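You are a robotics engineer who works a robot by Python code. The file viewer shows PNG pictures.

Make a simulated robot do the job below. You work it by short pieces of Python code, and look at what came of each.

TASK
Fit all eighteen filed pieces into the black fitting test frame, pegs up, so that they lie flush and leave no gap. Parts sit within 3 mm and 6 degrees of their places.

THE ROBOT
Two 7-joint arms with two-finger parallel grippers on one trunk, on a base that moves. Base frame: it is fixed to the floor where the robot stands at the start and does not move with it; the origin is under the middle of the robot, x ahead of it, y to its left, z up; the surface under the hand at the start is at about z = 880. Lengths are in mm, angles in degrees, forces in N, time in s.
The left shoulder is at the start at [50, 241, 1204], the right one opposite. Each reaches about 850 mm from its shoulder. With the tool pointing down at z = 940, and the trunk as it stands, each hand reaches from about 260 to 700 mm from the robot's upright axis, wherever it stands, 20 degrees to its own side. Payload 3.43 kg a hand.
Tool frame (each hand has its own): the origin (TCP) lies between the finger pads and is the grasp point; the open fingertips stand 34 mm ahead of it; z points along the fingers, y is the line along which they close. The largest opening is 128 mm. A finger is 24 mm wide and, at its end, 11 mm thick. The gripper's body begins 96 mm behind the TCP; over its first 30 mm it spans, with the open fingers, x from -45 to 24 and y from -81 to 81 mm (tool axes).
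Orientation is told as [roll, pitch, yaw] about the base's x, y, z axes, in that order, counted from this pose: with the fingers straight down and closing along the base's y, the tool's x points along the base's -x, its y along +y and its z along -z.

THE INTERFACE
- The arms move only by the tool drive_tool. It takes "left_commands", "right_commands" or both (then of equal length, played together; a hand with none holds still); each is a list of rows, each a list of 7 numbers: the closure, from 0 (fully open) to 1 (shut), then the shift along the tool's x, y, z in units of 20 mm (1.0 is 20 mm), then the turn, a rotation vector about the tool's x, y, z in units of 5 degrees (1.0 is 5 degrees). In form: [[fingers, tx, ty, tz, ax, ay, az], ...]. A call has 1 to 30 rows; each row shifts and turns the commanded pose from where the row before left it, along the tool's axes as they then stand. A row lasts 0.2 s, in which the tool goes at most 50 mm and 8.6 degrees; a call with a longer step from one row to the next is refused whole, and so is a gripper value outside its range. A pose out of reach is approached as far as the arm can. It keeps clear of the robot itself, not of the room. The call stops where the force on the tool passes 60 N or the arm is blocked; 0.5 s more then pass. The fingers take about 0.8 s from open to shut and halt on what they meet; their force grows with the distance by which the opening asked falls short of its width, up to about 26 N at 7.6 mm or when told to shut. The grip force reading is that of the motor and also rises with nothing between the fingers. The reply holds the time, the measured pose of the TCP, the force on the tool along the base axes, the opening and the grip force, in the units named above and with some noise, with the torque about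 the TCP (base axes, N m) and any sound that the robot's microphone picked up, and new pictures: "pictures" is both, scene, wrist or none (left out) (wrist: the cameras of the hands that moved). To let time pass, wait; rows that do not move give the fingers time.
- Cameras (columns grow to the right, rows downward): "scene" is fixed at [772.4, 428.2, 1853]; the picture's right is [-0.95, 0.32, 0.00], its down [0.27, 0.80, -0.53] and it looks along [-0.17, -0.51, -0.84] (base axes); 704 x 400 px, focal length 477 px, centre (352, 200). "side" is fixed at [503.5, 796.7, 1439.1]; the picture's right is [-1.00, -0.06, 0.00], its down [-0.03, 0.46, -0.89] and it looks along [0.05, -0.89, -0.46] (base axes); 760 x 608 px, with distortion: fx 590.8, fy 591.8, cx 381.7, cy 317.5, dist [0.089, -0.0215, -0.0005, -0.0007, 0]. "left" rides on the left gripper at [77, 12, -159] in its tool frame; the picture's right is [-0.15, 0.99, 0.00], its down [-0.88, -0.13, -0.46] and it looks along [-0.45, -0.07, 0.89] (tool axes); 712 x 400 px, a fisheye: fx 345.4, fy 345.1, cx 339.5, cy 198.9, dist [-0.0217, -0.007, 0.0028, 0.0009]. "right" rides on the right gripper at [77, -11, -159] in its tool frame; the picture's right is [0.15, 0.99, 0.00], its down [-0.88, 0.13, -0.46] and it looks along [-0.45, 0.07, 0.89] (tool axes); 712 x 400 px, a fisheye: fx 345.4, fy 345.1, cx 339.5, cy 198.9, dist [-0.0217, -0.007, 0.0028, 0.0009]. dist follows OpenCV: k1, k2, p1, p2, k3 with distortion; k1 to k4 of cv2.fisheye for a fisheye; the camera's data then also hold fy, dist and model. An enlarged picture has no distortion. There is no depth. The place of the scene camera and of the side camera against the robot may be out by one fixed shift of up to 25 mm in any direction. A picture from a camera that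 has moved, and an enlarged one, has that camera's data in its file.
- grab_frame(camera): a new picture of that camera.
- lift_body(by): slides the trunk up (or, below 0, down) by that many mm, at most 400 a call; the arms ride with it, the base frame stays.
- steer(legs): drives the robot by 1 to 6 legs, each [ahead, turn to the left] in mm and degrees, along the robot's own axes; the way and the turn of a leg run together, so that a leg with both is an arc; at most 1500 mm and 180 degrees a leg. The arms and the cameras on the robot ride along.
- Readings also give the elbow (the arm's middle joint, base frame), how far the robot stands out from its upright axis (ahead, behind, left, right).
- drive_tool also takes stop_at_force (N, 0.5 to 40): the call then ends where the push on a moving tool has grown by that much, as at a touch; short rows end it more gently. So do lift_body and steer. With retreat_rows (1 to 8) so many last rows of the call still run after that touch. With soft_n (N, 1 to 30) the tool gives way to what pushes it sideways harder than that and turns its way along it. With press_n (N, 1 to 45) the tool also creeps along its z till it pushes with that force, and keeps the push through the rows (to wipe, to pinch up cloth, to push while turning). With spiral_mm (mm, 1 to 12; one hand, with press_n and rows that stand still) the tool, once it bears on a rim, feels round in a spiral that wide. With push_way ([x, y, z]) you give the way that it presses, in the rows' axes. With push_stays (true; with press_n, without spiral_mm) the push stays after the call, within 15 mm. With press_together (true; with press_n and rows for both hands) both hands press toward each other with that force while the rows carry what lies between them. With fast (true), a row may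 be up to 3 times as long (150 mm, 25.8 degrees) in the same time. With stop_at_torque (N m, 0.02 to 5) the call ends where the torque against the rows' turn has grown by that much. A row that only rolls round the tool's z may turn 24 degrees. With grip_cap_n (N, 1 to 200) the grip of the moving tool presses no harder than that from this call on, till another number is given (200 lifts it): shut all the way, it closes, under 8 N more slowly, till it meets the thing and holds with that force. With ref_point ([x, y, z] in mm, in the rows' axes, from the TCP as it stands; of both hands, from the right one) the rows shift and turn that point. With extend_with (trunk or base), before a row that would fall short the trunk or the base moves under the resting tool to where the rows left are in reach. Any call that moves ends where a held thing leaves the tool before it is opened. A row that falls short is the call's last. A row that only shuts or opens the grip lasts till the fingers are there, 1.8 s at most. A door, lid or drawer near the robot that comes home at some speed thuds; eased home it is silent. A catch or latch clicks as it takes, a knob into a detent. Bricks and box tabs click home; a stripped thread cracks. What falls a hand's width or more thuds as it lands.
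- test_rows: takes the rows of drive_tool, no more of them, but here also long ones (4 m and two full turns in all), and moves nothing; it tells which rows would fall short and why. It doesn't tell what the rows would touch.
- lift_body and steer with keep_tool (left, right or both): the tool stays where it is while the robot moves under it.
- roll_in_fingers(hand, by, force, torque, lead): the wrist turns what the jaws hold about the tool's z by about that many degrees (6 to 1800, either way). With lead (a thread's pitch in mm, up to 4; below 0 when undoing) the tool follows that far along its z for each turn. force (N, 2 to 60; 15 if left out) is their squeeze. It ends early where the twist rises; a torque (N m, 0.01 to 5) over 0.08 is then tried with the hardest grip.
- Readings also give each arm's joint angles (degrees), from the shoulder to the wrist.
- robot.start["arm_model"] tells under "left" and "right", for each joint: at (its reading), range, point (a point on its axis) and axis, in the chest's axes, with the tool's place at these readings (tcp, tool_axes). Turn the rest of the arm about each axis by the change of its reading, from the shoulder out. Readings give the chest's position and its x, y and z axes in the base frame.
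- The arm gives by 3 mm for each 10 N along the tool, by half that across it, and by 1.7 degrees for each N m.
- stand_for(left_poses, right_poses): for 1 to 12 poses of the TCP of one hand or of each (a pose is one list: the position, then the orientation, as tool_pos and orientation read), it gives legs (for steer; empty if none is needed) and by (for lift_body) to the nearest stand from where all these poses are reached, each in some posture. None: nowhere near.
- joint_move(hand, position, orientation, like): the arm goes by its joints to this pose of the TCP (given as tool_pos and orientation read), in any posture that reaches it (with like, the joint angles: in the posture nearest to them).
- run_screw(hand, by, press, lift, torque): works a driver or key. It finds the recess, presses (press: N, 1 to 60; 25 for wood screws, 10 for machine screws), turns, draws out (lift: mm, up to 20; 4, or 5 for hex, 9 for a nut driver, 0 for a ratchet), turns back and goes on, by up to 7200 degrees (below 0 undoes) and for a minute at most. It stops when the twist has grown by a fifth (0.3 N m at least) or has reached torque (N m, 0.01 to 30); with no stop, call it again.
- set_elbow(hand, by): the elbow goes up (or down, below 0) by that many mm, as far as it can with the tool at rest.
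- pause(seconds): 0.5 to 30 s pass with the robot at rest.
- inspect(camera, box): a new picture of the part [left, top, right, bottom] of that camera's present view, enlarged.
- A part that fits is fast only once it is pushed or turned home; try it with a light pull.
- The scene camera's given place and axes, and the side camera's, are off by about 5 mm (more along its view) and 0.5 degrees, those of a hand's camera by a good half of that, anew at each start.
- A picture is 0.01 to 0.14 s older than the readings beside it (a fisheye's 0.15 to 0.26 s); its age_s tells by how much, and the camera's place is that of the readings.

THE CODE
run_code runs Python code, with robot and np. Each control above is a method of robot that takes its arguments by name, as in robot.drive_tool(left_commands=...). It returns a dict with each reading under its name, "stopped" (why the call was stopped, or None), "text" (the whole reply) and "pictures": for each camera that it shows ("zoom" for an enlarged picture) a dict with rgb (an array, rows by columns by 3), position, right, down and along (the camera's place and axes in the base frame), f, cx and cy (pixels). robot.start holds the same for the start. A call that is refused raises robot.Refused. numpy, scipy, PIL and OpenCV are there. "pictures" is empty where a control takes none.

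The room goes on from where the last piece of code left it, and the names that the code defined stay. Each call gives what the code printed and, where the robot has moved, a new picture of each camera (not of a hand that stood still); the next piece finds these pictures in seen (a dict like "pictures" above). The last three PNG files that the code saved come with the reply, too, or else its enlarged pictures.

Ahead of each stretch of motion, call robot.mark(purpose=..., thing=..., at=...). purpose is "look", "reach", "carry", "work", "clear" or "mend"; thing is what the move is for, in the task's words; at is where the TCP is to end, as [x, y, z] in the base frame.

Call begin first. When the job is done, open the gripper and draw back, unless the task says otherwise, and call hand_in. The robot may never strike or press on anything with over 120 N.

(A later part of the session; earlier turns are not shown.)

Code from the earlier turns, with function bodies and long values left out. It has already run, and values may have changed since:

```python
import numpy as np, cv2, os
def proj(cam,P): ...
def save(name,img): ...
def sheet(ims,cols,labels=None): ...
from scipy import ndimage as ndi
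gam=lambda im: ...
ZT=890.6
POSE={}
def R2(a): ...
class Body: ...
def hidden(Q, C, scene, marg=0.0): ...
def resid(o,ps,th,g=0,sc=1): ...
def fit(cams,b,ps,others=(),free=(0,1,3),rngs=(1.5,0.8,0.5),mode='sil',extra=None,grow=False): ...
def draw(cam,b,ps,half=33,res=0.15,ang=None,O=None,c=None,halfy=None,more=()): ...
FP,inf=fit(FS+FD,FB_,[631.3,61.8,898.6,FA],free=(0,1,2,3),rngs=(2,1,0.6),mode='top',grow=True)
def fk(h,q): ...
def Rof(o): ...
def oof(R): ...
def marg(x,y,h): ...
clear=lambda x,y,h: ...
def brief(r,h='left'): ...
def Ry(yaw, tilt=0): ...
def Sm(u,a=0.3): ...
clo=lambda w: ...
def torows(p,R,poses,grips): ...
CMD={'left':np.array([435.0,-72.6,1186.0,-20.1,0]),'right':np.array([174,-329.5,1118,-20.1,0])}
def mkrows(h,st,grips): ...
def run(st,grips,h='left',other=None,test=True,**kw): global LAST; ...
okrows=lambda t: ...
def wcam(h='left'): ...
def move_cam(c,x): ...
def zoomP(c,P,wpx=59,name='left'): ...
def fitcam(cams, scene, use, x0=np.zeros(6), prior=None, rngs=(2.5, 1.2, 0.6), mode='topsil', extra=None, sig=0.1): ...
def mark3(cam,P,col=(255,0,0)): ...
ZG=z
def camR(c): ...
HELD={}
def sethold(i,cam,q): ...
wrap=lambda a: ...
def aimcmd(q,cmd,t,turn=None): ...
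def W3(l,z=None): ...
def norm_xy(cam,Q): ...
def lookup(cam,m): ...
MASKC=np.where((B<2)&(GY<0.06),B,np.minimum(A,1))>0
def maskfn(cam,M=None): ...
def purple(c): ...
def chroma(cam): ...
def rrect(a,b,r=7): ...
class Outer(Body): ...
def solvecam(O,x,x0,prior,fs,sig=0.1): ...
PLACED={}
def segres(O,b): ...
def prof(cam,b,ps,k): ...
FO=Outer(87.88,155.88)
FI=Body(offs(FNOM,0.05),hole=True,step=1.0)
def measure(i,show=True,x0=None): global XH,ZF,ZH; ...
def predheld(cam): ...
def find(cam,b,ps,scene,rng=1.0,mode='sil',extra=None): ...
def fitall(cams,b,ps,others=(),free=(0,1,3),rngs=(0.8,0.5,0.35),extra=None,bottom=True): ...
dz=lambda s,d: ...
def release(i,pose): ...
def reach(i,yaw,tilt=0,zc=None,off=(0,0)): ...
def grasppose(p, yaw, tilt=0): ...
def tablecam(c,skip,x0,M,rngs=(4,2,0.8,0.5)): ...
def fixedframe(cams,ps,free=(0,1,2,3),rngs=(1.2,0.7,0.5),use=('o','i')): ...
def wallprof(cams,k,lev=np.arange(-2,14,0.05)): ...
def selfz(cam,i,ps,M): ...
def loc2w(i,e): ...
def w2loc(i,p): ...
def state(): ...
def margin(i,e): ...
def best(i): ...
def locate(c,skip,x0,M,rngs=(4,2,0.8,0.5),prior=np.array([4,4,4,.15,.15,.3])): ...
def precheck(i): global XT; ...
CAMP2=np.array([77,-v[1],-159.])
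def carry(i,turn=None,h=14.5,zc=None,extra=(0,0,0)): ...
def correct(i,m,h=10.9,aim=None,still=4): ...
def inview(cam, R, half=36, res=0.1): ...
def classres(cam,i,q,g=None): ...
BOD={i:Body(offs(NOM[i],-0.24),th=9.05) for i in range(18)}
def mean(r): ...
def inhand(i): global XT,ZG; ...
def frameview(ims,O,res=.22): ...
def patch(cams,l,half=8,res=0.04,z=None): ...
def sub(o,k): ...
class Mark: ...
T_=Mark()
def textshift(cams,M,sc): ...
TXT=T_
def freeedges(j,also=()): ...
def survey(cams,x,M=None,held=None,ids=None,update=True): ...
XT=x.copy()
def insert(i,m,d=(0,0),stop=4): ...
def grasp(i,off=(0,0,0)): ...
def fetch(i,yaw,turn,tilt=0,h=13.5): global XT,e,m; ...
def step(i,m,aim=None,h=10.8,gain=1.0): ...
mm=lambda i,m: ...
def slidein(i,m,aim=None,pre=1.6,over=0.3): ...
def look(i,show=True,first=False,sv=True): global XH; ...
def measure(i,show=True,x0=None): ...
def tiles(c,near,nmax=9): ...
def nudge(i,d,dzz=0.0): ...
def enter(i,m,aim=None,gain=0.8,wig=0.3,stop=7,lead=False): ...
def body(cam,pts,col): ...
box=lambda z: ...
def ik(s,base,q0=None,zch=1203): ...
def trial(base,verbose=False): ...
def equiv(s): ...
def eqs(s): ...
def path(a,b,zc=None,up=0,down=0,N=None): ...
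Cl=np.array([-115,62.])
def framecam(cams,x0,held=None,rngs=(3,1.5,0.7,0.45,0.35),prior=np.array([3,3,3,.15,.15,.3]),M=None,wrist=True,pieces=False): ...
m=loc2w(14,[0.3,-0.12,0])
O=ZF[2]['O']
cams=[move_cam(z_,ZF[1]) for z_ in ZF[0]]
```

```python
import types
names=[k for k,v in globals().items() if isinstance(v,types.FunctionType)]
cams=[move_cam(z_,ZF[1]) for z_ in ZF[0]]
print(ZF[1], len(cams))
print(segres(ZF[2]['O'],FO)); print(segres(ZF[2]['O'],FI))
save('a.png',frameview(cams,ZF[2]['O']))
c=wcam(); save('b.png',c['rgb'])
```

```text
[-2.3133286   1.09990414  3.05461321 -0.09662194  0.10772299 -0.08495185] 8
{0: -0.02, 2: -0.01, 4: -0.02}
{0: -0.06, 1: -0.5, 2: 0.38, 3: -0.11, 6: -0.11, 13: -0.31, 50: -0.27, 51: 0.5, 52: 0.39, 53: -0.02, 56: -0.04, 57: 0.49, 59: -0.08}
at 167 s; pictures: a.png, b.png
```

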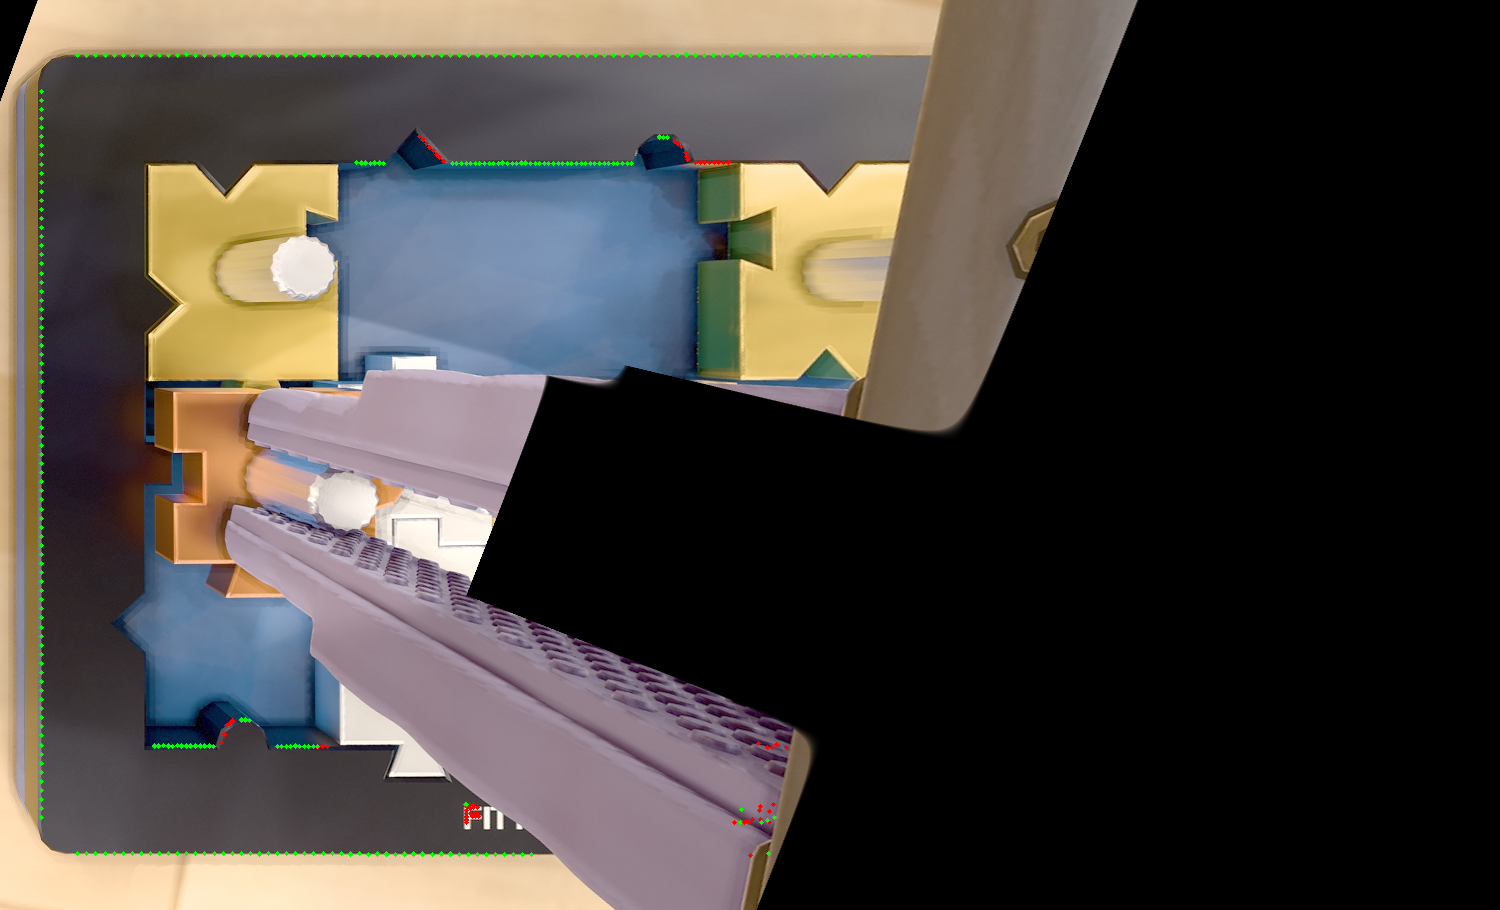

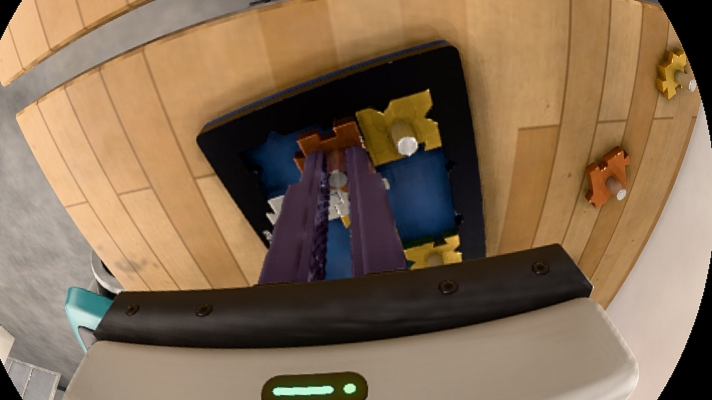

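```python
cams=[move_cam(z_,ZF[1]) for z_ in ZF[0]]
print(FO.poly.min(0),FO.poly.max(0),FO.th, FI.poly.min(0),FI.poly.max(0))
yl=FO.poly[:,1].max()
for lx in(40,0,-40):
    s=np.arange(-2.5,6,.25); Q=np.array([W3((lx,yl+t)) for t in s]); Q[:,2]=FP[2]
    cb=max(cams,key=lambda c_:-np.abs(proj(c_,Q[10])-356).max())
    acc=0
    for d in np.linspace(-3,3,13):
        Q2=Q+np.r_[R2(FP[3])@[d,0],0]; uv=proj(cb,Q2); g=gam(cb['rgb'].astype(np.float32))
        acc=acc+np.stack([ndi.map_coordinates(g[...,k],[uv[:,1],uv[:,0]],order=1) for k in range(3)],1)/13
    print(lx,' '.join('%.2f:%d,%d,%d'%(a,*b) for a,b in zip(s,acc)))
save('a.png',np.hstack([patch(cams,(40,yl)),patch(cams,(0,FI.poly[:,1].max()-3),half=8),patch(cams,(55,FI.poly[:,1].max()-8),half=8)]))
print(cams[0]['position'],(cams[0]['position'][:2]-FP[:2])@R2(FP[3]))
```

```text
[ -87.88 -155.88] [ 87.88 155.88] 0.01 [ -71.07348067 -139.07348067] [ 71.07348067 139.07348067]
40 -2.50:53,48,59 -2.25:54,49,59 -2.00:54,49,59 -1.75:53,49,59 -1.50:54,49,60 -1.25:54,49,59 -1.00:54,49,60 -0.75:54,49,59 -0.50:54,49,60 -0.25:53,49,59 0.00:65,58,65 0.25:73,65,69 0.50:73,65,67 0.75:101,82,58 1.00:137,111,58 1.25:137,110,55 1.50:137,110,56 1.75:137,111,56 2.00:137,111,57 2.25:138,111,57 2.50:138,111,57 2.75:138,111,58 3.00:139,112,59 3.25:139,112,59 3.50:131,114,88 3.75:105,119,139 4.00:131,130,144 4.25:131,127,139 4.50:132,128,139 4.75:132,127,137 5.00:131,125,135 5.25:127,121,129 5.50:148,133,127 5.75:158,131,89
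0 -2.50:34,25,38 -2.25:33,24,38 -2.00:33,24,38 -1.75:33,25,38 -1.50:33,24,38 -1.25:34,24,37 -1.00:33,24,37 -0.75:34,24,37 -0.50:33,24,38 -0.25:30,19,35 0.00:81,76,79 0.25:115,110,112 0.50:113,108,110 0.75:119,105,91 1.00:129,101,41 1.25:130,101,32 1.50:130,100,33 1.75:131,101,34 2.00:130,101,35 2.25:131,102,35 2.50:131,102,35 2.75:131,102,36 3.00:131,102,36 3.25:132,102,35 3.50:124,103,70 3.75:102,116,137 4.00:121,121,139 4.25:123,119,135 4.50:124,121,136 4.75:125,121,135 5.00:125,120,133 5.25:123,117,129 5.50:138,122,121 5.75:149,119,76
-40 -2.50:50,42,44 -2.25:49,41,43 -2.00:49,41,44 -1.75:49,41,44 -1.50:50,42,44 -1.25:50,42,44 -1.00:49,41,43 -0.75:50,41,43 -0.50:49,41,43 -0.25:48,40,42 0.00:82,76,77 0.25:124,119,120 0.50:123,117,118 0.75:128,116,104 1.00:141,115,70 1.25:143,115,63 1.50:144,116,64 1.75:144,116,64 2.00:144,115,64 2.25:144,116,65 2.50:145,116,65 2.75:145,117,65 3.00:145,117,65 3.25:145,117,65 3.50:140,118,86 3.75:115,127,147 4.00:138,140,160 4.25:141,139,155 4.50:143,140,156 4.75:143,140,155 5.00:143,139,153 5.25:141,136,149 5.50:148,137,140 5.75:159,135,106
[ 700.7866714   270.29990414 1091.45461321] [ 31.58197614 218.16760924]
at 167 s; pictures: a.png
```

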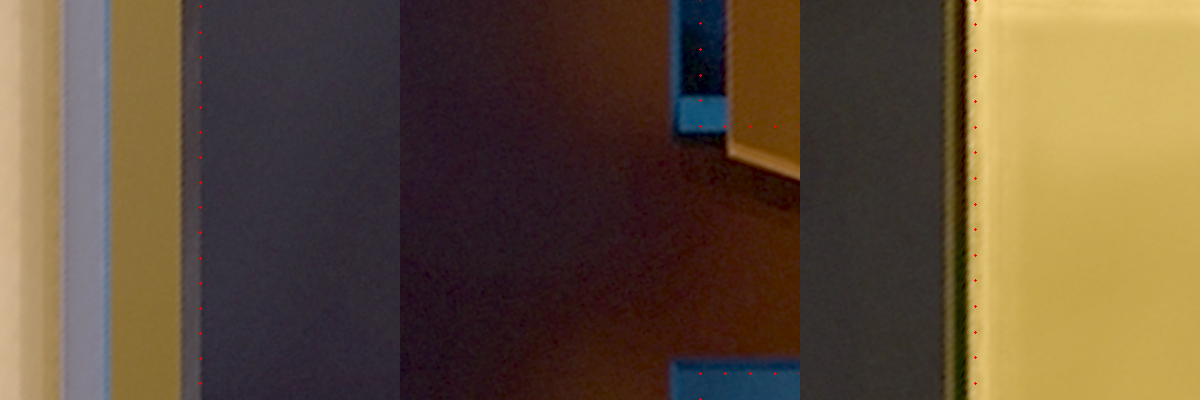

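```python
def chroma2(g):
    return np.repeat((np.clip(g[...,0]-g[...,2],5,110)*0.8)[...,None],3,2)
def framecam(cams,x0,held=None,rngs=(3,1.5,0.7,0.45,0.35),prior=np.array([3,3,3,.15,.15,.3]),M=None,wrist=True,pieces=False,text=True):
    x=np.array(x0,float); x0=x.copy(); ch=[chroma(c)['rgb'] for c in cams]; gm=[gam(c['rgb'].astype(np.float32)) for c in cams]; c2s=[chroma2(g) for g in gm]
    sc=[(FI,FP)]+[(BOD[j],p) for j,p in PLACED.items()]+([held] if held else []); FT_=FP+[0,0,.9,0]; tsh=None
    for it,rng in enumerate(rngs):
        O=[]
        if TXT is not None and it==1 and text and USETXT: tsh=textshift([move_cam(c0,x) for c0 in cams],M,sc)
        if tsh is not None and it==1 and abs(tsh[1])>.35: x[:2]-=R2(FP[3])@np.array([0,tsh[1]]); print('  text shift',np.round(tsh,2))
        for c0,cr,g_,cr2 in zip(cams,ch,gm,c2s):
            c=move_cam(c0,x); ex=maskfn(c,M) if wrist else None; c2=dict(c);c2['rgb']=cr
            def ex2(Q,C):
                h=ex(Q,C) if ex else np.zeros(len(Q),bool)
                for j,p in list(PLACED.items()): h|=BOD[j].dist((Q[:,:2]-p[:2])@R2(p[3]))<3
                if held: h|=held[0].dist((Q[:,:2]-held[1][:2])@R2(held[1][3]))<3
                return h
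            cg=dict(c); cg['rgb']=g_; c3=dict(c); c3['rgb']=cr2
            L=[(cg,FO,FP,'topsil',ex,sc[1:],rng),(c3,FO,FP,'crease',ex,sc[1:],min(rng,2.0)),(c2,FI,FP,'crease',ex2,sc,rng)]
            if tsh is not None: L.append((c,TXT,FT_,'sil',ex,sc[1:],min(rng,.45)))
            for cc,b,ps,mode,e,s_,rg in L:
                o=find(cc,b,ps,s_,rg,mode,e)
                if o is not None and len(o['P']):
                    if b is TXT: o['w']=o['w']*0.3
                    o['b']=b;o['ps']=ps;o['cam0']=c0;o['mode']=mode;O.append(o)
        s=solvecam(O,x,x0,prior,max(0.08,rng*0.15)); x=s.x
    return x,dict(O=O,n=len(s.fun),med=float(np.median(np.abs(s.fun))),sd=np.sqrt(np.diag(np.linalg.pinv(s.jac.T@s.jac)))*0.1)
USETXT=False
m=look(0)
print(segres(ZF[2]['O'],FO)); print(segres(ZF[2]['O'],FI))
survey(ZF[0],ZF[1],held=(BOD[0],m),update=False)
```

```text
cam [-2.29  0.17  3.05 -0.05  0.16 -0.07] n 612 med 0.037 sd [0.1  0.06 0.06]
 err pred [-0.86 -0.4  11.74  0.22] tilt 0.31 | fit [-0.76 -0.15 11.74  0.24] 98 0.013 [0.02 0.02 0.06]
 now [-0.82 -0.3   0.23] h 11.74 best [ 0.   -0.17 -0.03] margin {-1: -0.51, 11: 0.16, 12: 0.48}
{0: -0.03, 2: 0.01, 4: -0.03}
{0: -0.05, 1: -0.14, 2: -0.09, 3: -0.08, 6: -0.06, 13: -0.33, 50: -0.3, 51: -0.06, 52: 0.02, 53: -0.04, 56: -0.07, 57: 0.01, 59: -0.1}
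   piece 11 was [-0.   -0.03  0.55] seen [-0.16  0.01  0.47] 16 0.011 [0.04 0.14 0.3 ] 
   piece 9 was [ 0.22 -0.38  0.08] seen [ 0.06 -0.26  0.35] 85 0.029 [0.03 0.05 0.14] *
   piece 12 was [-0.08 -0.13  0.1 ] seen [ 0.03 -0.19  0.06] 349 0.03 [0.01 0.01 0.03] *
at 167 s; pictures: m.png
```

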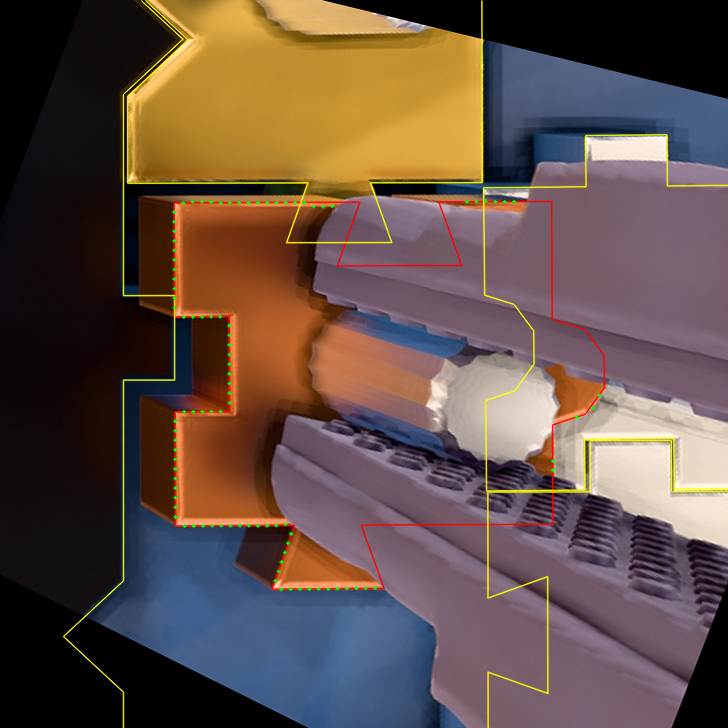

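```python
m=enter(0,m,aim=(0.03,-0.1,0),gain=1.0,lead=True,wig=0.15)
```

```text
cmd [ 653.91  175.59  936.74 -112.27   11.  ]
t 170.7 stop None pos [652.9, 174.7, 936.0] ori [0.0, -11.2, -112.2] F [-1.0, -0.7, 0.7] T [-0.02, -0.02, -0.01] open 12.1 25.7 q [108.3, 128.4, -102.6, 106.0, 90.6, -92.9, -79.4] chest [76.0, -28.6, 1204.8]
left_mean force: [-0.7, -0.1, 0.05]
 cam [-0.54 -0.48  2.63 -0.    0.2   0.02] n 591 med 0.042 sd [0.1  0.06 0.06]
 err pred [ 0.2  -0.27  0.02 -0.26] tilt 0.3 | fit [ 0.38 -0.03  0.02 -0.19] 99 0.047 [0.04 0.02 0.09]
 now [ 0.2  -0.27 -0.26] h 0.02 best [ 0.   -0.17 -0.03] margin {-1: 0.11, 11: 0.31, 12: 0.39}
at 171 s; pictures: scene, left, side, m.png
```

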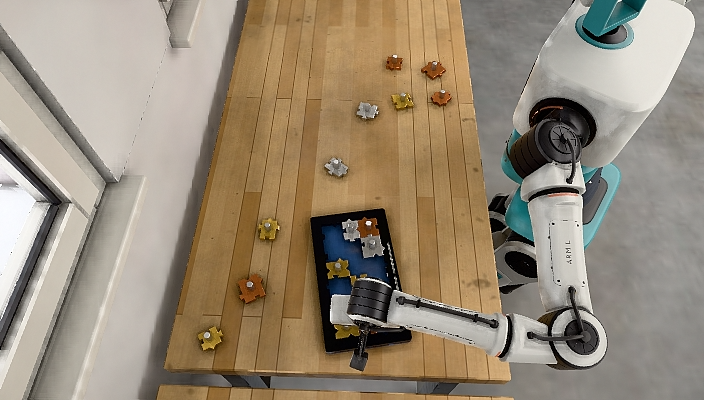

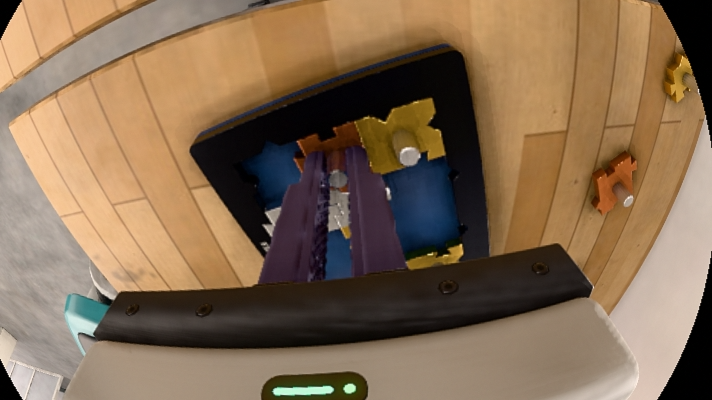

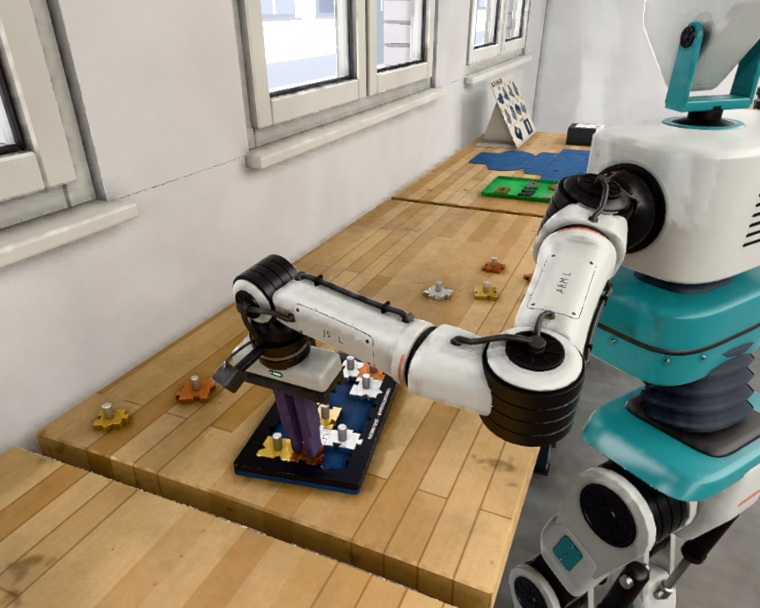

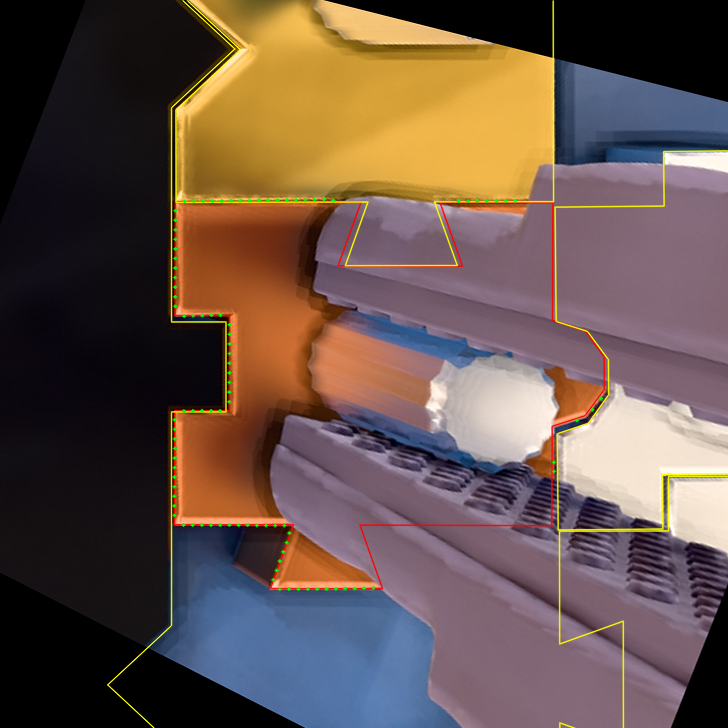

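```python
mm_=m.copy(); 
r=release(0,loc2w(0,(0.28,-0.17,-0.22)))
fetch(1,-92,17.5,tilt=7)
print(segres(ZF[2]['O'],FO)); print(segres(ZF[2]['O'],FI))
```

```text
cmd [ 653.91  175.59  968.74 -112.27   11.  ]
t 172.1 stop None pos [652.6, 175.8, 965.7] ori [0.2, -11.1, -112.3] F [0.1, -0.3, 0.8] T [-0.01, -0.01, 0.0] open 20.2 0.1 q [108.0, 127.9, -96.7, 106.6, 92.6, -98.0, -78.1] chest [75.2, -28.0, 1203.3]
cmd [ 311.63 -530.19  958.21  -92.      7.  ]
t 177.4 stop None pos [311.8, -530.7, 957.1] ori [0.2, -7.0, -92.0] F [-0.9, -0.9, 0.4] T [-0.03, -0.01, 0.04] open 28.8 0.1 q [94.0, -12.7, -100.4, 46.3, 98.0, -78.1, 20.3] chest [75.5, -28.1, 1198.8]
 pre: score 128 n 153 med 0.063 shift [-0.98 -1.43  0.    0.25] tcp-cmd [-3.23  0.02  2.76]
cmd [ 314.85 -530.21  926.91  -92.      7.  ]
t 179.8 stop None pos [315.3, -532.1, 925.0] ori [0.1, -7.0, -92.0] F [-0.4, -0.4, 0.9] T [0.03, 0.05, 0.0] open 12.2 25.7 q [90.2, -13.0, -102.3, 45.0, 96.5, -74.9, 19.6] chest [75.8, -27.8, 1205.7]
 cam [-0.16 -0.15  3.55 -0.05  0.03 -0.08] [2] 0 n 209 med 0.044 sd [0.13 0.18 0.15]
 in hand [0.13 0.51 0.08 0.07] n 140 med 0.048 [0.04 0.08 0.19 0.08] | top only [-0.05  0.97  0.79  0.18] 0.07 0.28
 used dz 0.07 tool coords [ 2.87 -0.85 39.19]
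cmd [612.06 180.55 948.34 -74.43   7.  ]
t 185.9 stop None pos [609.6, 180.8, 946.1] ori [0.0, -7.1, -74.4] F [0.4, 0.1, -2.1] T [0.01, -0.03, 0.01] open 12.2 26.5 q [101.6, 137.8, -96.7, 121.9, 87.5, -89.7, -36.2] chest [76.7, -27.6, 1201.0]
cmd [612.06 180.55 948.34 -74.43   7.  ]
t 186.2 stop None pos [609.5, 180.8, 946.3] ori [0.0, -7.1, -74.3] F [-0.3, -0.2, -2.7] T [0.02, -0.02, 0.0] open 12.2 26.3 q [101.6, 137.8, -96.7, 121.9, 87.5, -89.7, -36.2] chest [76.7, -27.6, 1201.0]
 cam [-1.51 -0.51  2.15  0.    0.09 -0.01] n 439 med 0.04 sd [0.15 0.08 0.11]
 err pred [-3.06 -1.03 12.56 -0.17] tilt 0.14 | fit [-3.63 -0.91 12.56 -0.2 ] 87 0.028 [0.04 0.03 0.1 ]
 (fit and hold differ by 0.54)
   piece 11 was [-0.   -0.03  0.55] seen [0.02 0.06 0.51] 81 0.038 [0.02 0.07 0.17] 
   piece 9 was [ 0.22 -0.38  0.08] seen [ 0.24 -0.27  0.19] 62 0.032 [0.04 0.03 0.06] *
   piece 12 was [-0.08 -0.13  0.1 ] seen [ 0.22 -0.07  0.08] 514 0.04 [0.01 0.01 0.03] *
   piece 7 was [0.13 0.23 0.14] seen [0.17 0.36 0.22] 67 0.03 [0.02 0.05 0.09] *
   piece 0 was [ 0.28 -0.17 -0.22] seen [ 0.29  0.06 -0.27] 202 0.025 [0.03 0.01 0.06] *
 now [-3.63 -0.91 -0.2 ] h 12.56 best [ 0.24 -0.15 -0.04] margin {-1: -3.31, 0: -1.6, 9: -2.7}
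{0: -0.01, 2: -0.01, 4: 0.0}
{56: -0.05, 57: 0.08, 59: -0.06}
at 186 s; pictures: scene, left, side, p.png, g.png, m.png
```

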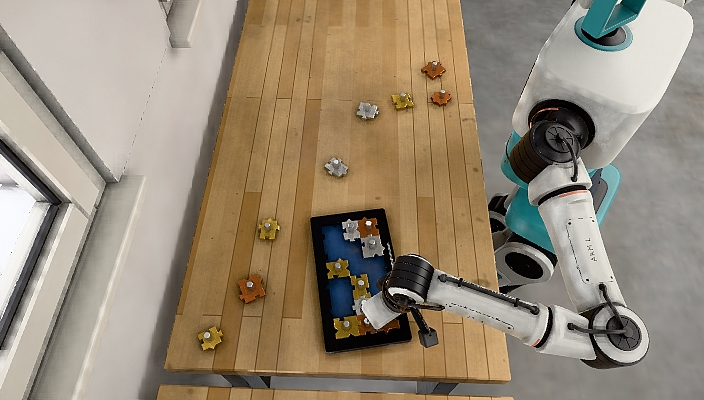

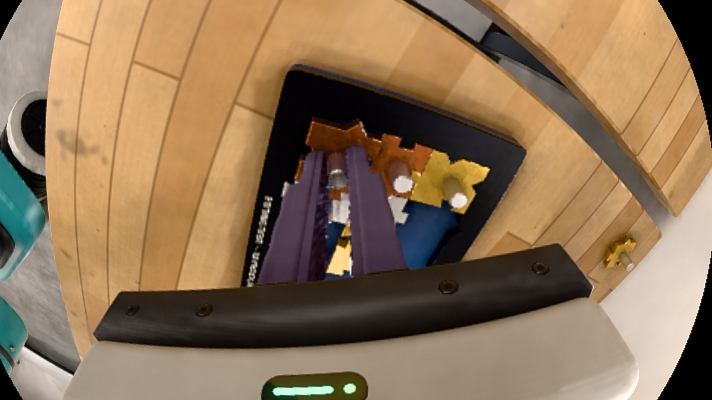

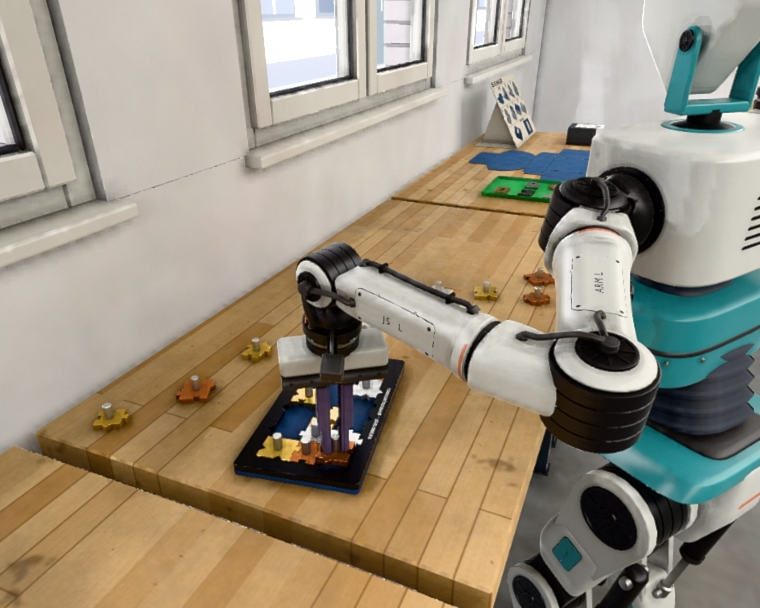

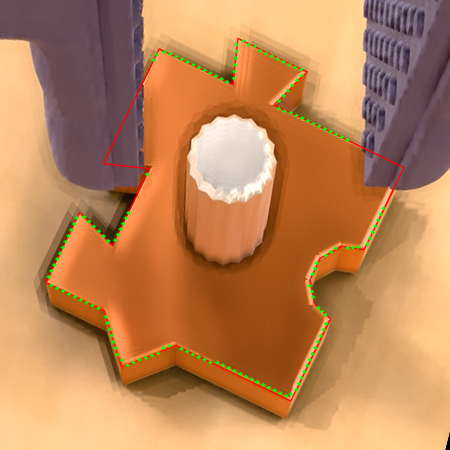

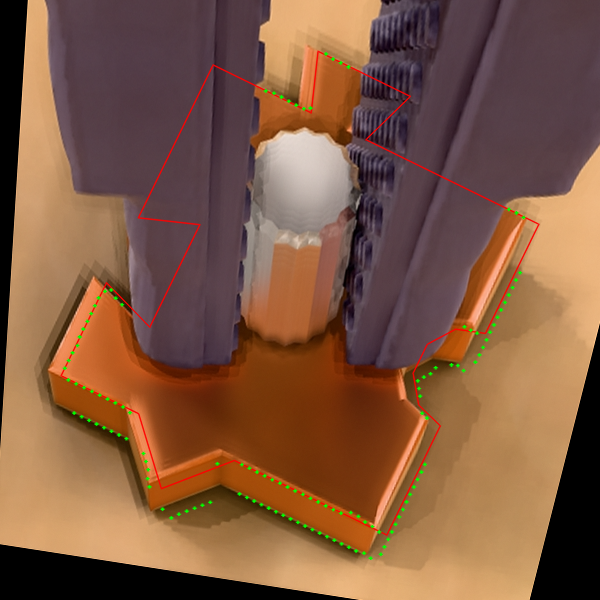

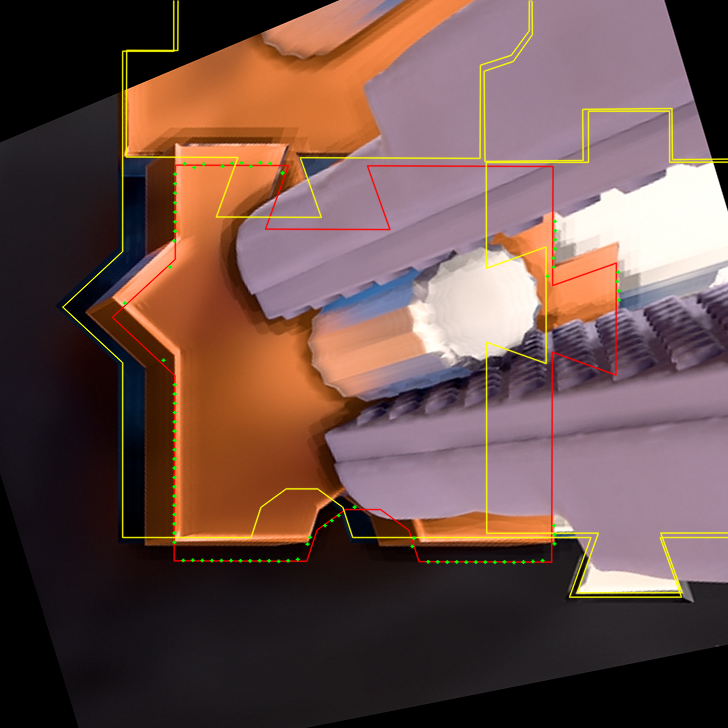

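```python
def multifit(z,b,p,others=(),ds=None,bottom=False,ex=maskfn,rngs=(1.2,.8,.5,.35)):
    res=[]
    for dx in np.arange(-3,3.1,1.5):
        for dy in np.arange(-3,3.1,1.5):
            try: q,inf=fitall([z],b,p+[dx,dy,0,0],others,rngs=rngs,extra=ex,bottom=bottom)
            except Exception: continue
            sc=np.sum(np.concatenate([(np.abs(resid(o,q,b.th))<0.15)*o['w'] for o in inf['O']])); res.append((sc,q,inf))
    res.sort(key=lambda t:-t[0]); return res
q0=HELD['q'].copy()
res=multifit(ZG,BOD[1],q0)
for sc,q,inf in res[:8]: print(round(sc,1),(q-q0).round(2),inf['n'],round(inf['med'],3))
q=res[0][1]
q1,i2=fitall([ZG],BOD[1],q,rngs=(.6,.4,.35),extra=maskfn,free=(0,1,2,3)); q2,i3=fitall([ZG],BOD[1],q1,rngs=(.4,.35),extra=maskfn,free=(0,1,2,3),bottom=False)
print((q1-q0).round(2),i2['n'],i2['med'],i2['sd'].round(2),(q2-q0).round(2),i3['med'],i3['sd'].round(2))
save('g.png',draw(ZG,BOD[1],q1,36,0.12,O=i2['O'],ang=-92))
```

```text
82.8 [ 1.55 -0.83  0.    0.14] 111 0.064
81.8 [ 1.55 -0.84  0.    0.17] 111 0.065
66.6 [ 1.99 -1.53  0.    0.32] 108 0.052
66.6 [ 1.99 -1.53  0.    0.32] 108 0.052
65.6 [ 1.61 -1.14  0.    0.84] 110 0.108
61.6 [ 1.38 -1.28  0.    0.18] 108 0.072
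61.2 [ 1.23  3.12  0.   -0.04] 101 0.024
59.7 [ 2.7  -2.07  0.   -0.14] 94 0.041
[ 1.5  -0.6   0.51  0.08] 150 0.02205436794243435 [0.02 0.06 0.13 0.04] [ 1.55 -0.69  0.24  0.08] 0.04817031340204696 [0.02 0.09 0.19 0.06]
at 186 s; pictures: g.png
```

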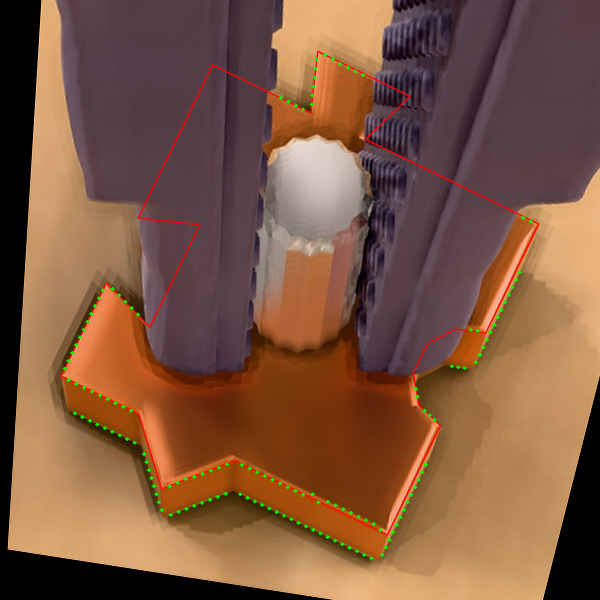

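```python
sethold(1,ZG,q1); 
print('tool coords',(Ry(-92,7).T@(q1[:3]-ZG['position'])+CAMP2).round(2))
def multifit(z,b,p,others=(),span=3,stp=1.5,bottom=True,ex=None,rngs=(1.2,.8,.5,.35)):
    res=[]; ex=maskfn if ex is None else ex
    for dx in np.arange(-span,span+.1,stp):
        for dy in np.arange(-span,span+.1,stp):
            try: q,inf=fitall([z],b,p+[dx,dy,0,0],others,rngs=rngs,extra=ex,bottom=bottom)
            except Exception: continue
            sc=np.sum(np.concatenate([(np.abs(resid(o,q,b.th))<0.2)*o['w'] for o in inf['O']])); res.append((sc,q,inf))
    res.sort(key=lambda t:-t[0]); return res
def inhand(i):
    global XT,ZG
    c=wcam(); z=zoomP(c,POSE[i][:3],56); p=POSE[i]
    res=multifit(move_cam(z,XT),BOD[i],p); q=res[0][1]; x0=XT.copy(); x0[:2]-=q[:2]-p[:2]
    x,inf=locate(c,[i],x0,MASKC); z0=move_cam(z,x)
    p2=p.copy(); p2[:2]+=x[:2]-x0[:2]; p2[3]=q[3]
    res=multifit(z0,BOD[i],p2,span=1.5,stp=.75); q=res[0][1]
    q,i2=fitall([z0],BOD[i],q,rngs=(.6,.4,.35),extra=maskfn,free=(0,1,2,3)); q2,i3=fitall([z0],BOD[i],q,rngs=(.4,.35),extra=maskfn,free=(0,1,2,3),bottom=False)
    print(' cam',x.round(2),inf['ids'],len(inf['fr']),'n',inf['n'],'med',round(inf['med'],3),'sd',inf['sd'][:3].round(2),'score',round(res[0][0]))
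    print(' in hand',(q-p).round(2),'n',i2['n'],'med',round(i2['med'],3),i2['sd'].round(2),'| top only',(q2-p).round(2),round(i3['med'],3),i3['sd'][2].round(2))
    w1=1/(i2['sd'][2]**2+.15**2); w2=(1/.25**2 if len(inf['ids'])>=2 else 1/.8**2); zf=(q[2]*w1+ZT*w2)/(w1+w2)
    q[:3]=z0['position']+(q[:3]-z0['position'])*(zf-z0['position'][2])/(q[2]-z0['position'][2])
    q,i2=fitall([z0],BOD[i],q,rngs=(.35,),extra=maskfn)
    XT=x; ZG=z0; sethold(i,z0,q); a=CMD['left']
    print(' used dz',round(zf-ZT,2),'tool coords',(Ry(a[3],a[4]).T@(q[:3]-z0['position'])+CAMP2).round(2))
    save('g.png',draw(z0,BOD[i],q,36,0.12,O=i2['O'],ang=a[3])); return q
for sc,q,inf in multifit(ZG,BOD[1],q0)[:5]: print(round(sc,1),(q-q0).round(2),inf['n'],round(inf['med'],3))
m=look(1)
```

```text
tool coords [ 2.27  0.67 38.75]
140.0 [ 1.45 -0.79  0.    0.06] 151 0.046
140.0 [ 1.45 -0.79  0.    0.06] 151 0.046
140.0 [ 1.45 -0.79  0.    0.06] 151 0.046
88.9 [-0.   -0.01  0.    0.02] 139 0.051
87.2 [ 2.68 -1.42  0.    0.15] 135 0.059
 cam [-1.44 -0.59  2.26  0.03  0.11 -0.01] n 435 med 0.039 sd [0.15 0.08 0.11]
 err pred [-1.44 -0.85 13.12 -0.09] tilt 0.15 | fit [-1.49 -0.69 13.12 -0.12] 112 0.024 [0.02 0.02 0.05]
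 now [-1.46 -0.79 -0.1 ] h 13.12 best [ 0.24 -0.15 -0.04] margin {-1: -1.23, 0: -0.74, 9: -0.65}
at 186 s; pictures: m.png
```

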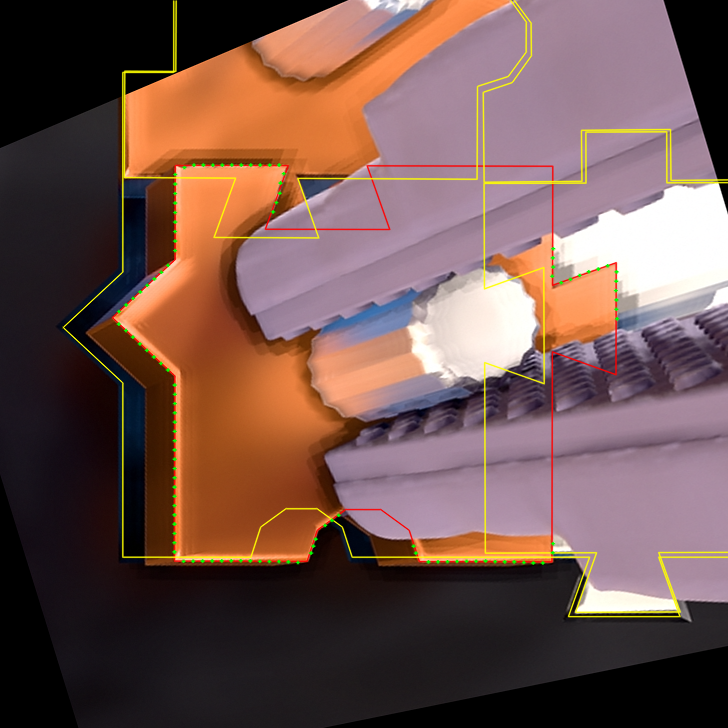

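```python
PLACED[12]=loc2w(12,(0.05,-0.13,0.08))
m=step(1,m,aim=(0.15,-0.12,-0.04))
```

```text
cmd [613.76 180.92 946.02 -74.37   7.  ]
t 187.9 stop None pos [611.6, 181.6, 944.4] ori [0.0, -7.1, -74.3] F [-0.9, -0.4, -1.6] T [0.01, -0.02, 0.02] open 12.2 26.0 q [103.4, 137.8, -98.1, 121.4, 86.2, -90.2, -36.6] chest [76.2, -27.9, 1203.6]
 cam [-2.89 -0.54  3.23  0.02  0.16 -0.05] n 446 med 0.029 sd [0.15 0.07 0.11]
 err pred [ 0.3   0.21 10.7  -0.09] tilt 0.11 | fit [ 0.32  0.32 10.7  -0.13] 111 0.041 [0.03 0.02 0.06]
 now [ 0.31  0.26 -0.11] h 10.7 best [ 0.24 -0.15 -0.04] margin {-1: -0.03, 0: 0.72, 9: 0.56}
 asked [1.61 0.67 0.06] got [ 1.77  1.04 -0.  ]
at 188 s; pictures: scene, side, m.png
```

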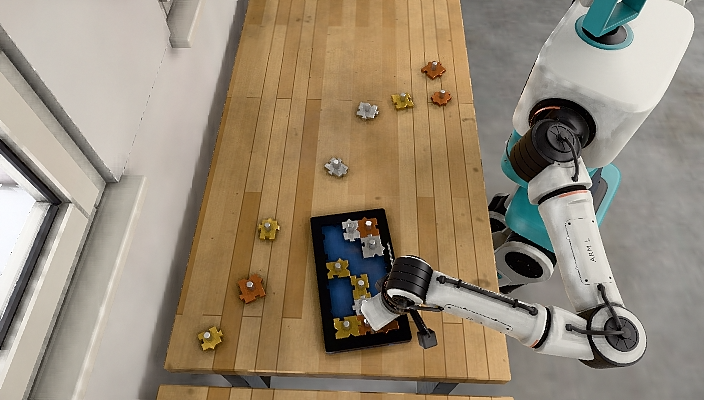

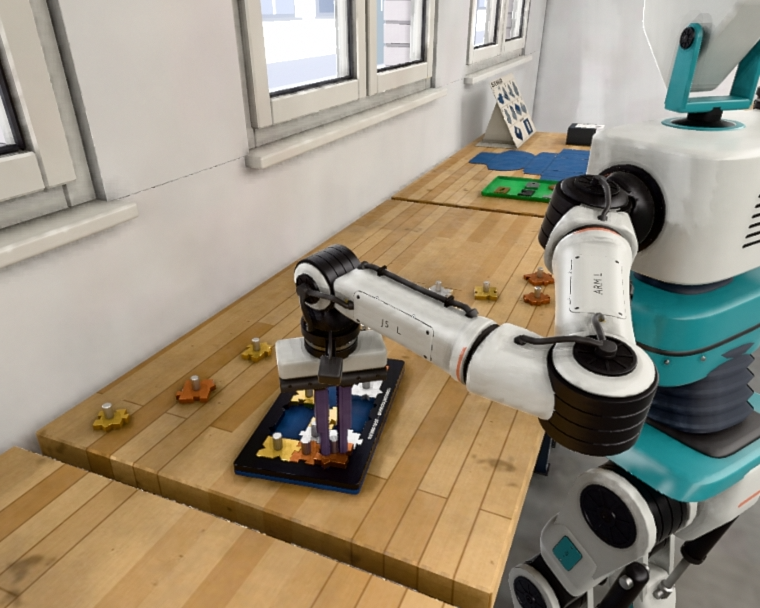

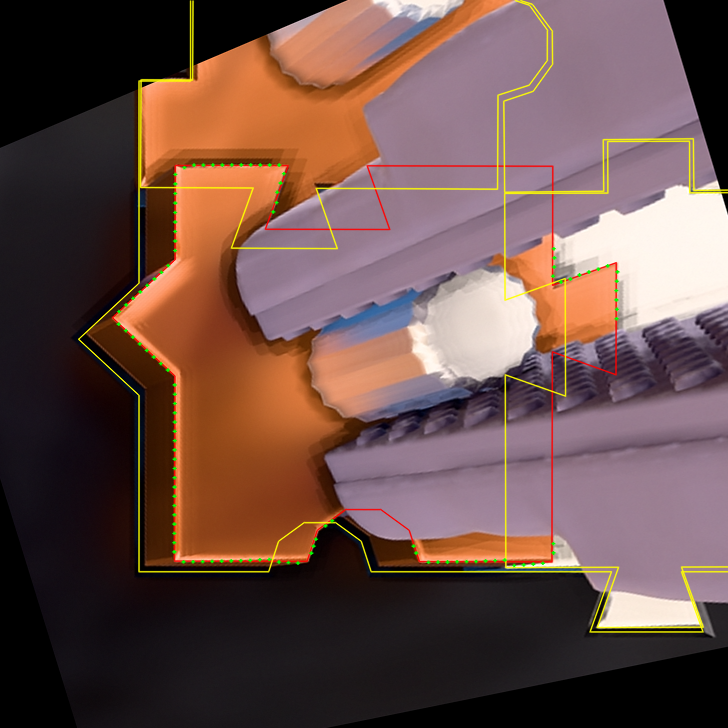

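```python
m=enter(1,m,aim=(0.1,-0.15,-0.05),wig=0.25)
```

```text
cmd [613.54 180.63 934.97 -74.31   7.  ]
t 190.9 stop None pos [612.6, 179.9, 934.5] ori [0.1, -7.0, -74.4] F [0.2, -0.8, 1.5] T [0.04, 0.03, -0.03] open 12.2 25.5 q [103.3, 137.9, -100.3, 121.3, 85.1, -88.3, -36.7] chest [76.0, -28.0, 1203.6]
left_mean force: [-0.23, -0.01, 1.05]
 cam [-1.24 -1.33  4.06 -0.02  0.24  0.05] n 405 med 0.03 sd [0.15 0.08 0.11]
 err pred [ 0.01 -0.41  0.1  -0.11] tilt 0.17 | fit [ 0.06 -0.35  0.1  -0.08] 111 0.029 [0.02 0.02 0.05]
 now [ 0.01 -0.41 -0.11] h 0.1 best [ 0.24 -0.15 -0.04] margin {-1: 0.04, 0: 0.11, 9: 0.55}
at 191 s; pictures: scene, left, side, m.png
```

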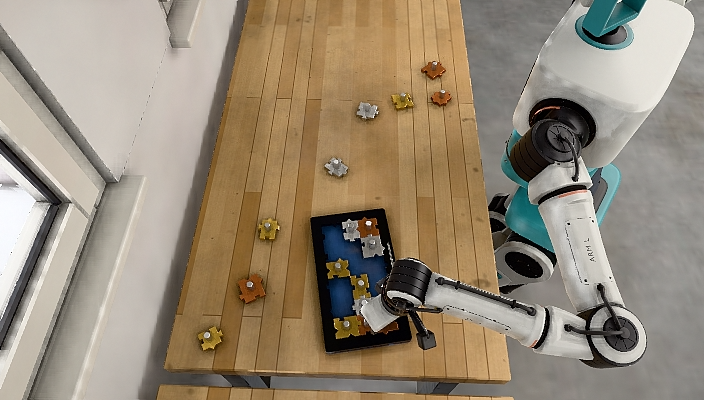

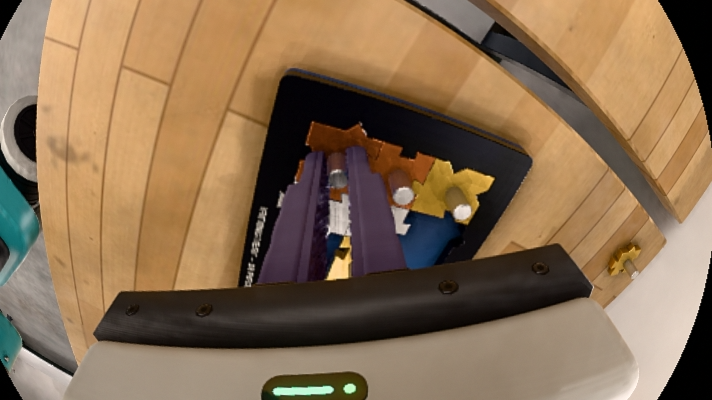

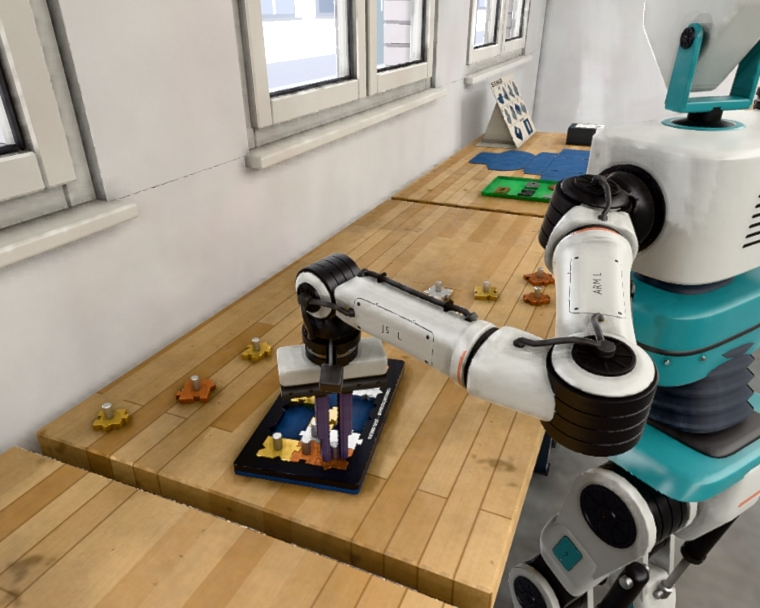

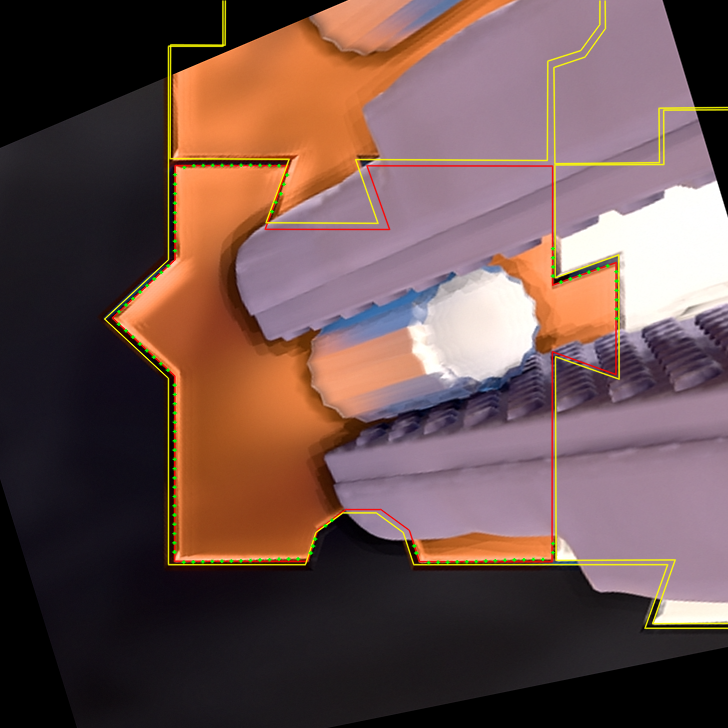

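```python
r=release(1,m)
fetch(3,-85,150)
print(segres(ZF[2]['O'],FO)); print(segres(ZF[2]['O'],FI))
```

```text
cmd [613.54 180.63 966.97 -74.31   7.  ]
t 192.6 stop None pos [612.6, 180.2, 965.7] ori [0.1, -6.9, -74.0] F [0.2, -0.9, 0.7] T [0.01, 0.0, 0.0] open 20.1 0.0 q [102.0, 137.1, -93.1, 121.8, 89.3, -93.1, -35.2] chest [76.6, -27.8, 1199.9]
cmd [ 239.29 -363.2   957.    -85.      0.  ]
t 197.8 stop None pos [238.3, -363.0, 955.7] ori [-0.2, -0.2, -84.8] F [0.2, -0.5, -0.4] T [-0.01, -0.02, -0.02] open 33.2 0.2 q [95.4, 2.0, -97.2, 95.0, 94.7, -82.3, 61.3] chest [75.4, -27.6, 1203.7]
 pre: score 100 n 117 med 0.031 shift [-0.47  0.77  0.   -0.05] tcp-cmd [-3.1  -0.08  1.8 ]
cmd [ 242.39 -363.12  925.7   -85.      0.  ]
t 200.3 stop None pos [241.6, -363.3, 924.2] ori [-0.2, -0.2, -84.8] F [0.4, -0.2, -0.7] T [-0.04, 0.0, 0.0] open 11.8 25.9 q [92.3, 2.0, -99.7, 94.5, 91.4, -80.0, 61.1] chest [75.4, -27.6, 1203.7]
 cam [-1.71  0.77  3.82 -0.02  0.17 -0.05] [4, 5] 0 n 398 med 0.037 sd [0.07 0.12 0.13] score 134
 in hand [ 0.14 -0.05 -0.11 -0.11] n 159 med 0.022 [0.02 0.04 0.12 0.05] | top only [ 0.18 -0.01  0.01 -0.09] 0.038 0.14
 used dz -0.07 tool coords [ 0.93 -0.4  37.09]
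cmd [589.31  53.98 947.27  65.38   0.  ]
t 206.4 stop None pos [587.2, 53.8, 946.3] ori [0.1, -0.2, 65.6] F [0.0, -0.3, -2.0] T [-0.02, 0.03, 0.0] open 11.8 25.9 q [106.9, 114.5, -106.9, 131.0, 83.7, -93.5, 136.7] chest [75.5, -27.6, 1204.3]
 cam [-5.18 -0.1   2.82 -0.08 -0.24 -0.02] n 922 med 0.033 sd [0.08 0.06 0.05]
 err pred [-2.   -1.47 13.52  0.04] tilt 0.13 | fit [-1.96 -1.68 13.52 -0.06] 114 0.03 [0.02 0.02 0.06]
   piece 11 was [-0.   -0.03  0.55] seen [-4.29 -7.88 17.85] 3 0.047 [ 0.94  7.05 16.31] 
   piece 13 was [0.12 0.03 0.12] seen [0.17 0.16 0.17] 322 0.032 [0.01 0.02 0.04] *
   piece 9 was [ 0.24 -0.27  0.19] seen [0.21 0.08 0.93] 73 0.052 [0.03 0.11 0.23] 
   piece 8 was [ 0.41  0.27 -0.25] seen [ 0.17  0.28 -0.19] 103 0.052 [0.03 0.02 0.07] *
   piece 6 was [ 0.27 -0.08 -0.08] seen [ 0.22 -0.05 -0.53] 318 0.034 [0.01 0.01 0.03] *
   piece 7 was [0.17 0.36 0.22] seen [0.14 0.31 0.25] 46 0.029 [0.03 0.03 0.08] *
   piece 14 was [ 0.3  -0.12  0.  ] seen [ 0.38 -0.09  0.01] 463 0.039 [0.01 0.01 0.03] *
 now [-1.98 -1.56 -0.  ] h 13.52 best [ 0.38  0.03 -0.01] margin {-1: -2.12, 13: -1.9}
{0: -0.06, 4: 0.01, 6: -0.01}
{11: 0.0, 33: -0.2, 34: 0.02, 36: -0.14, 37: -0.04, 38: -0.14, 39: -0.1, 40: -0.04, 41: 0.0, 42: -0.04, 43: -0.05, 44: -0.09, 45: -0.06, 47: -0.04, 50: 0.0, 52: -0.01, 53: -0.02, 54: -0.09, 55: -0.12, 56: 0.01}
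at 206 s; pictures: scene, left, side, p.png, g.png, m.png
```

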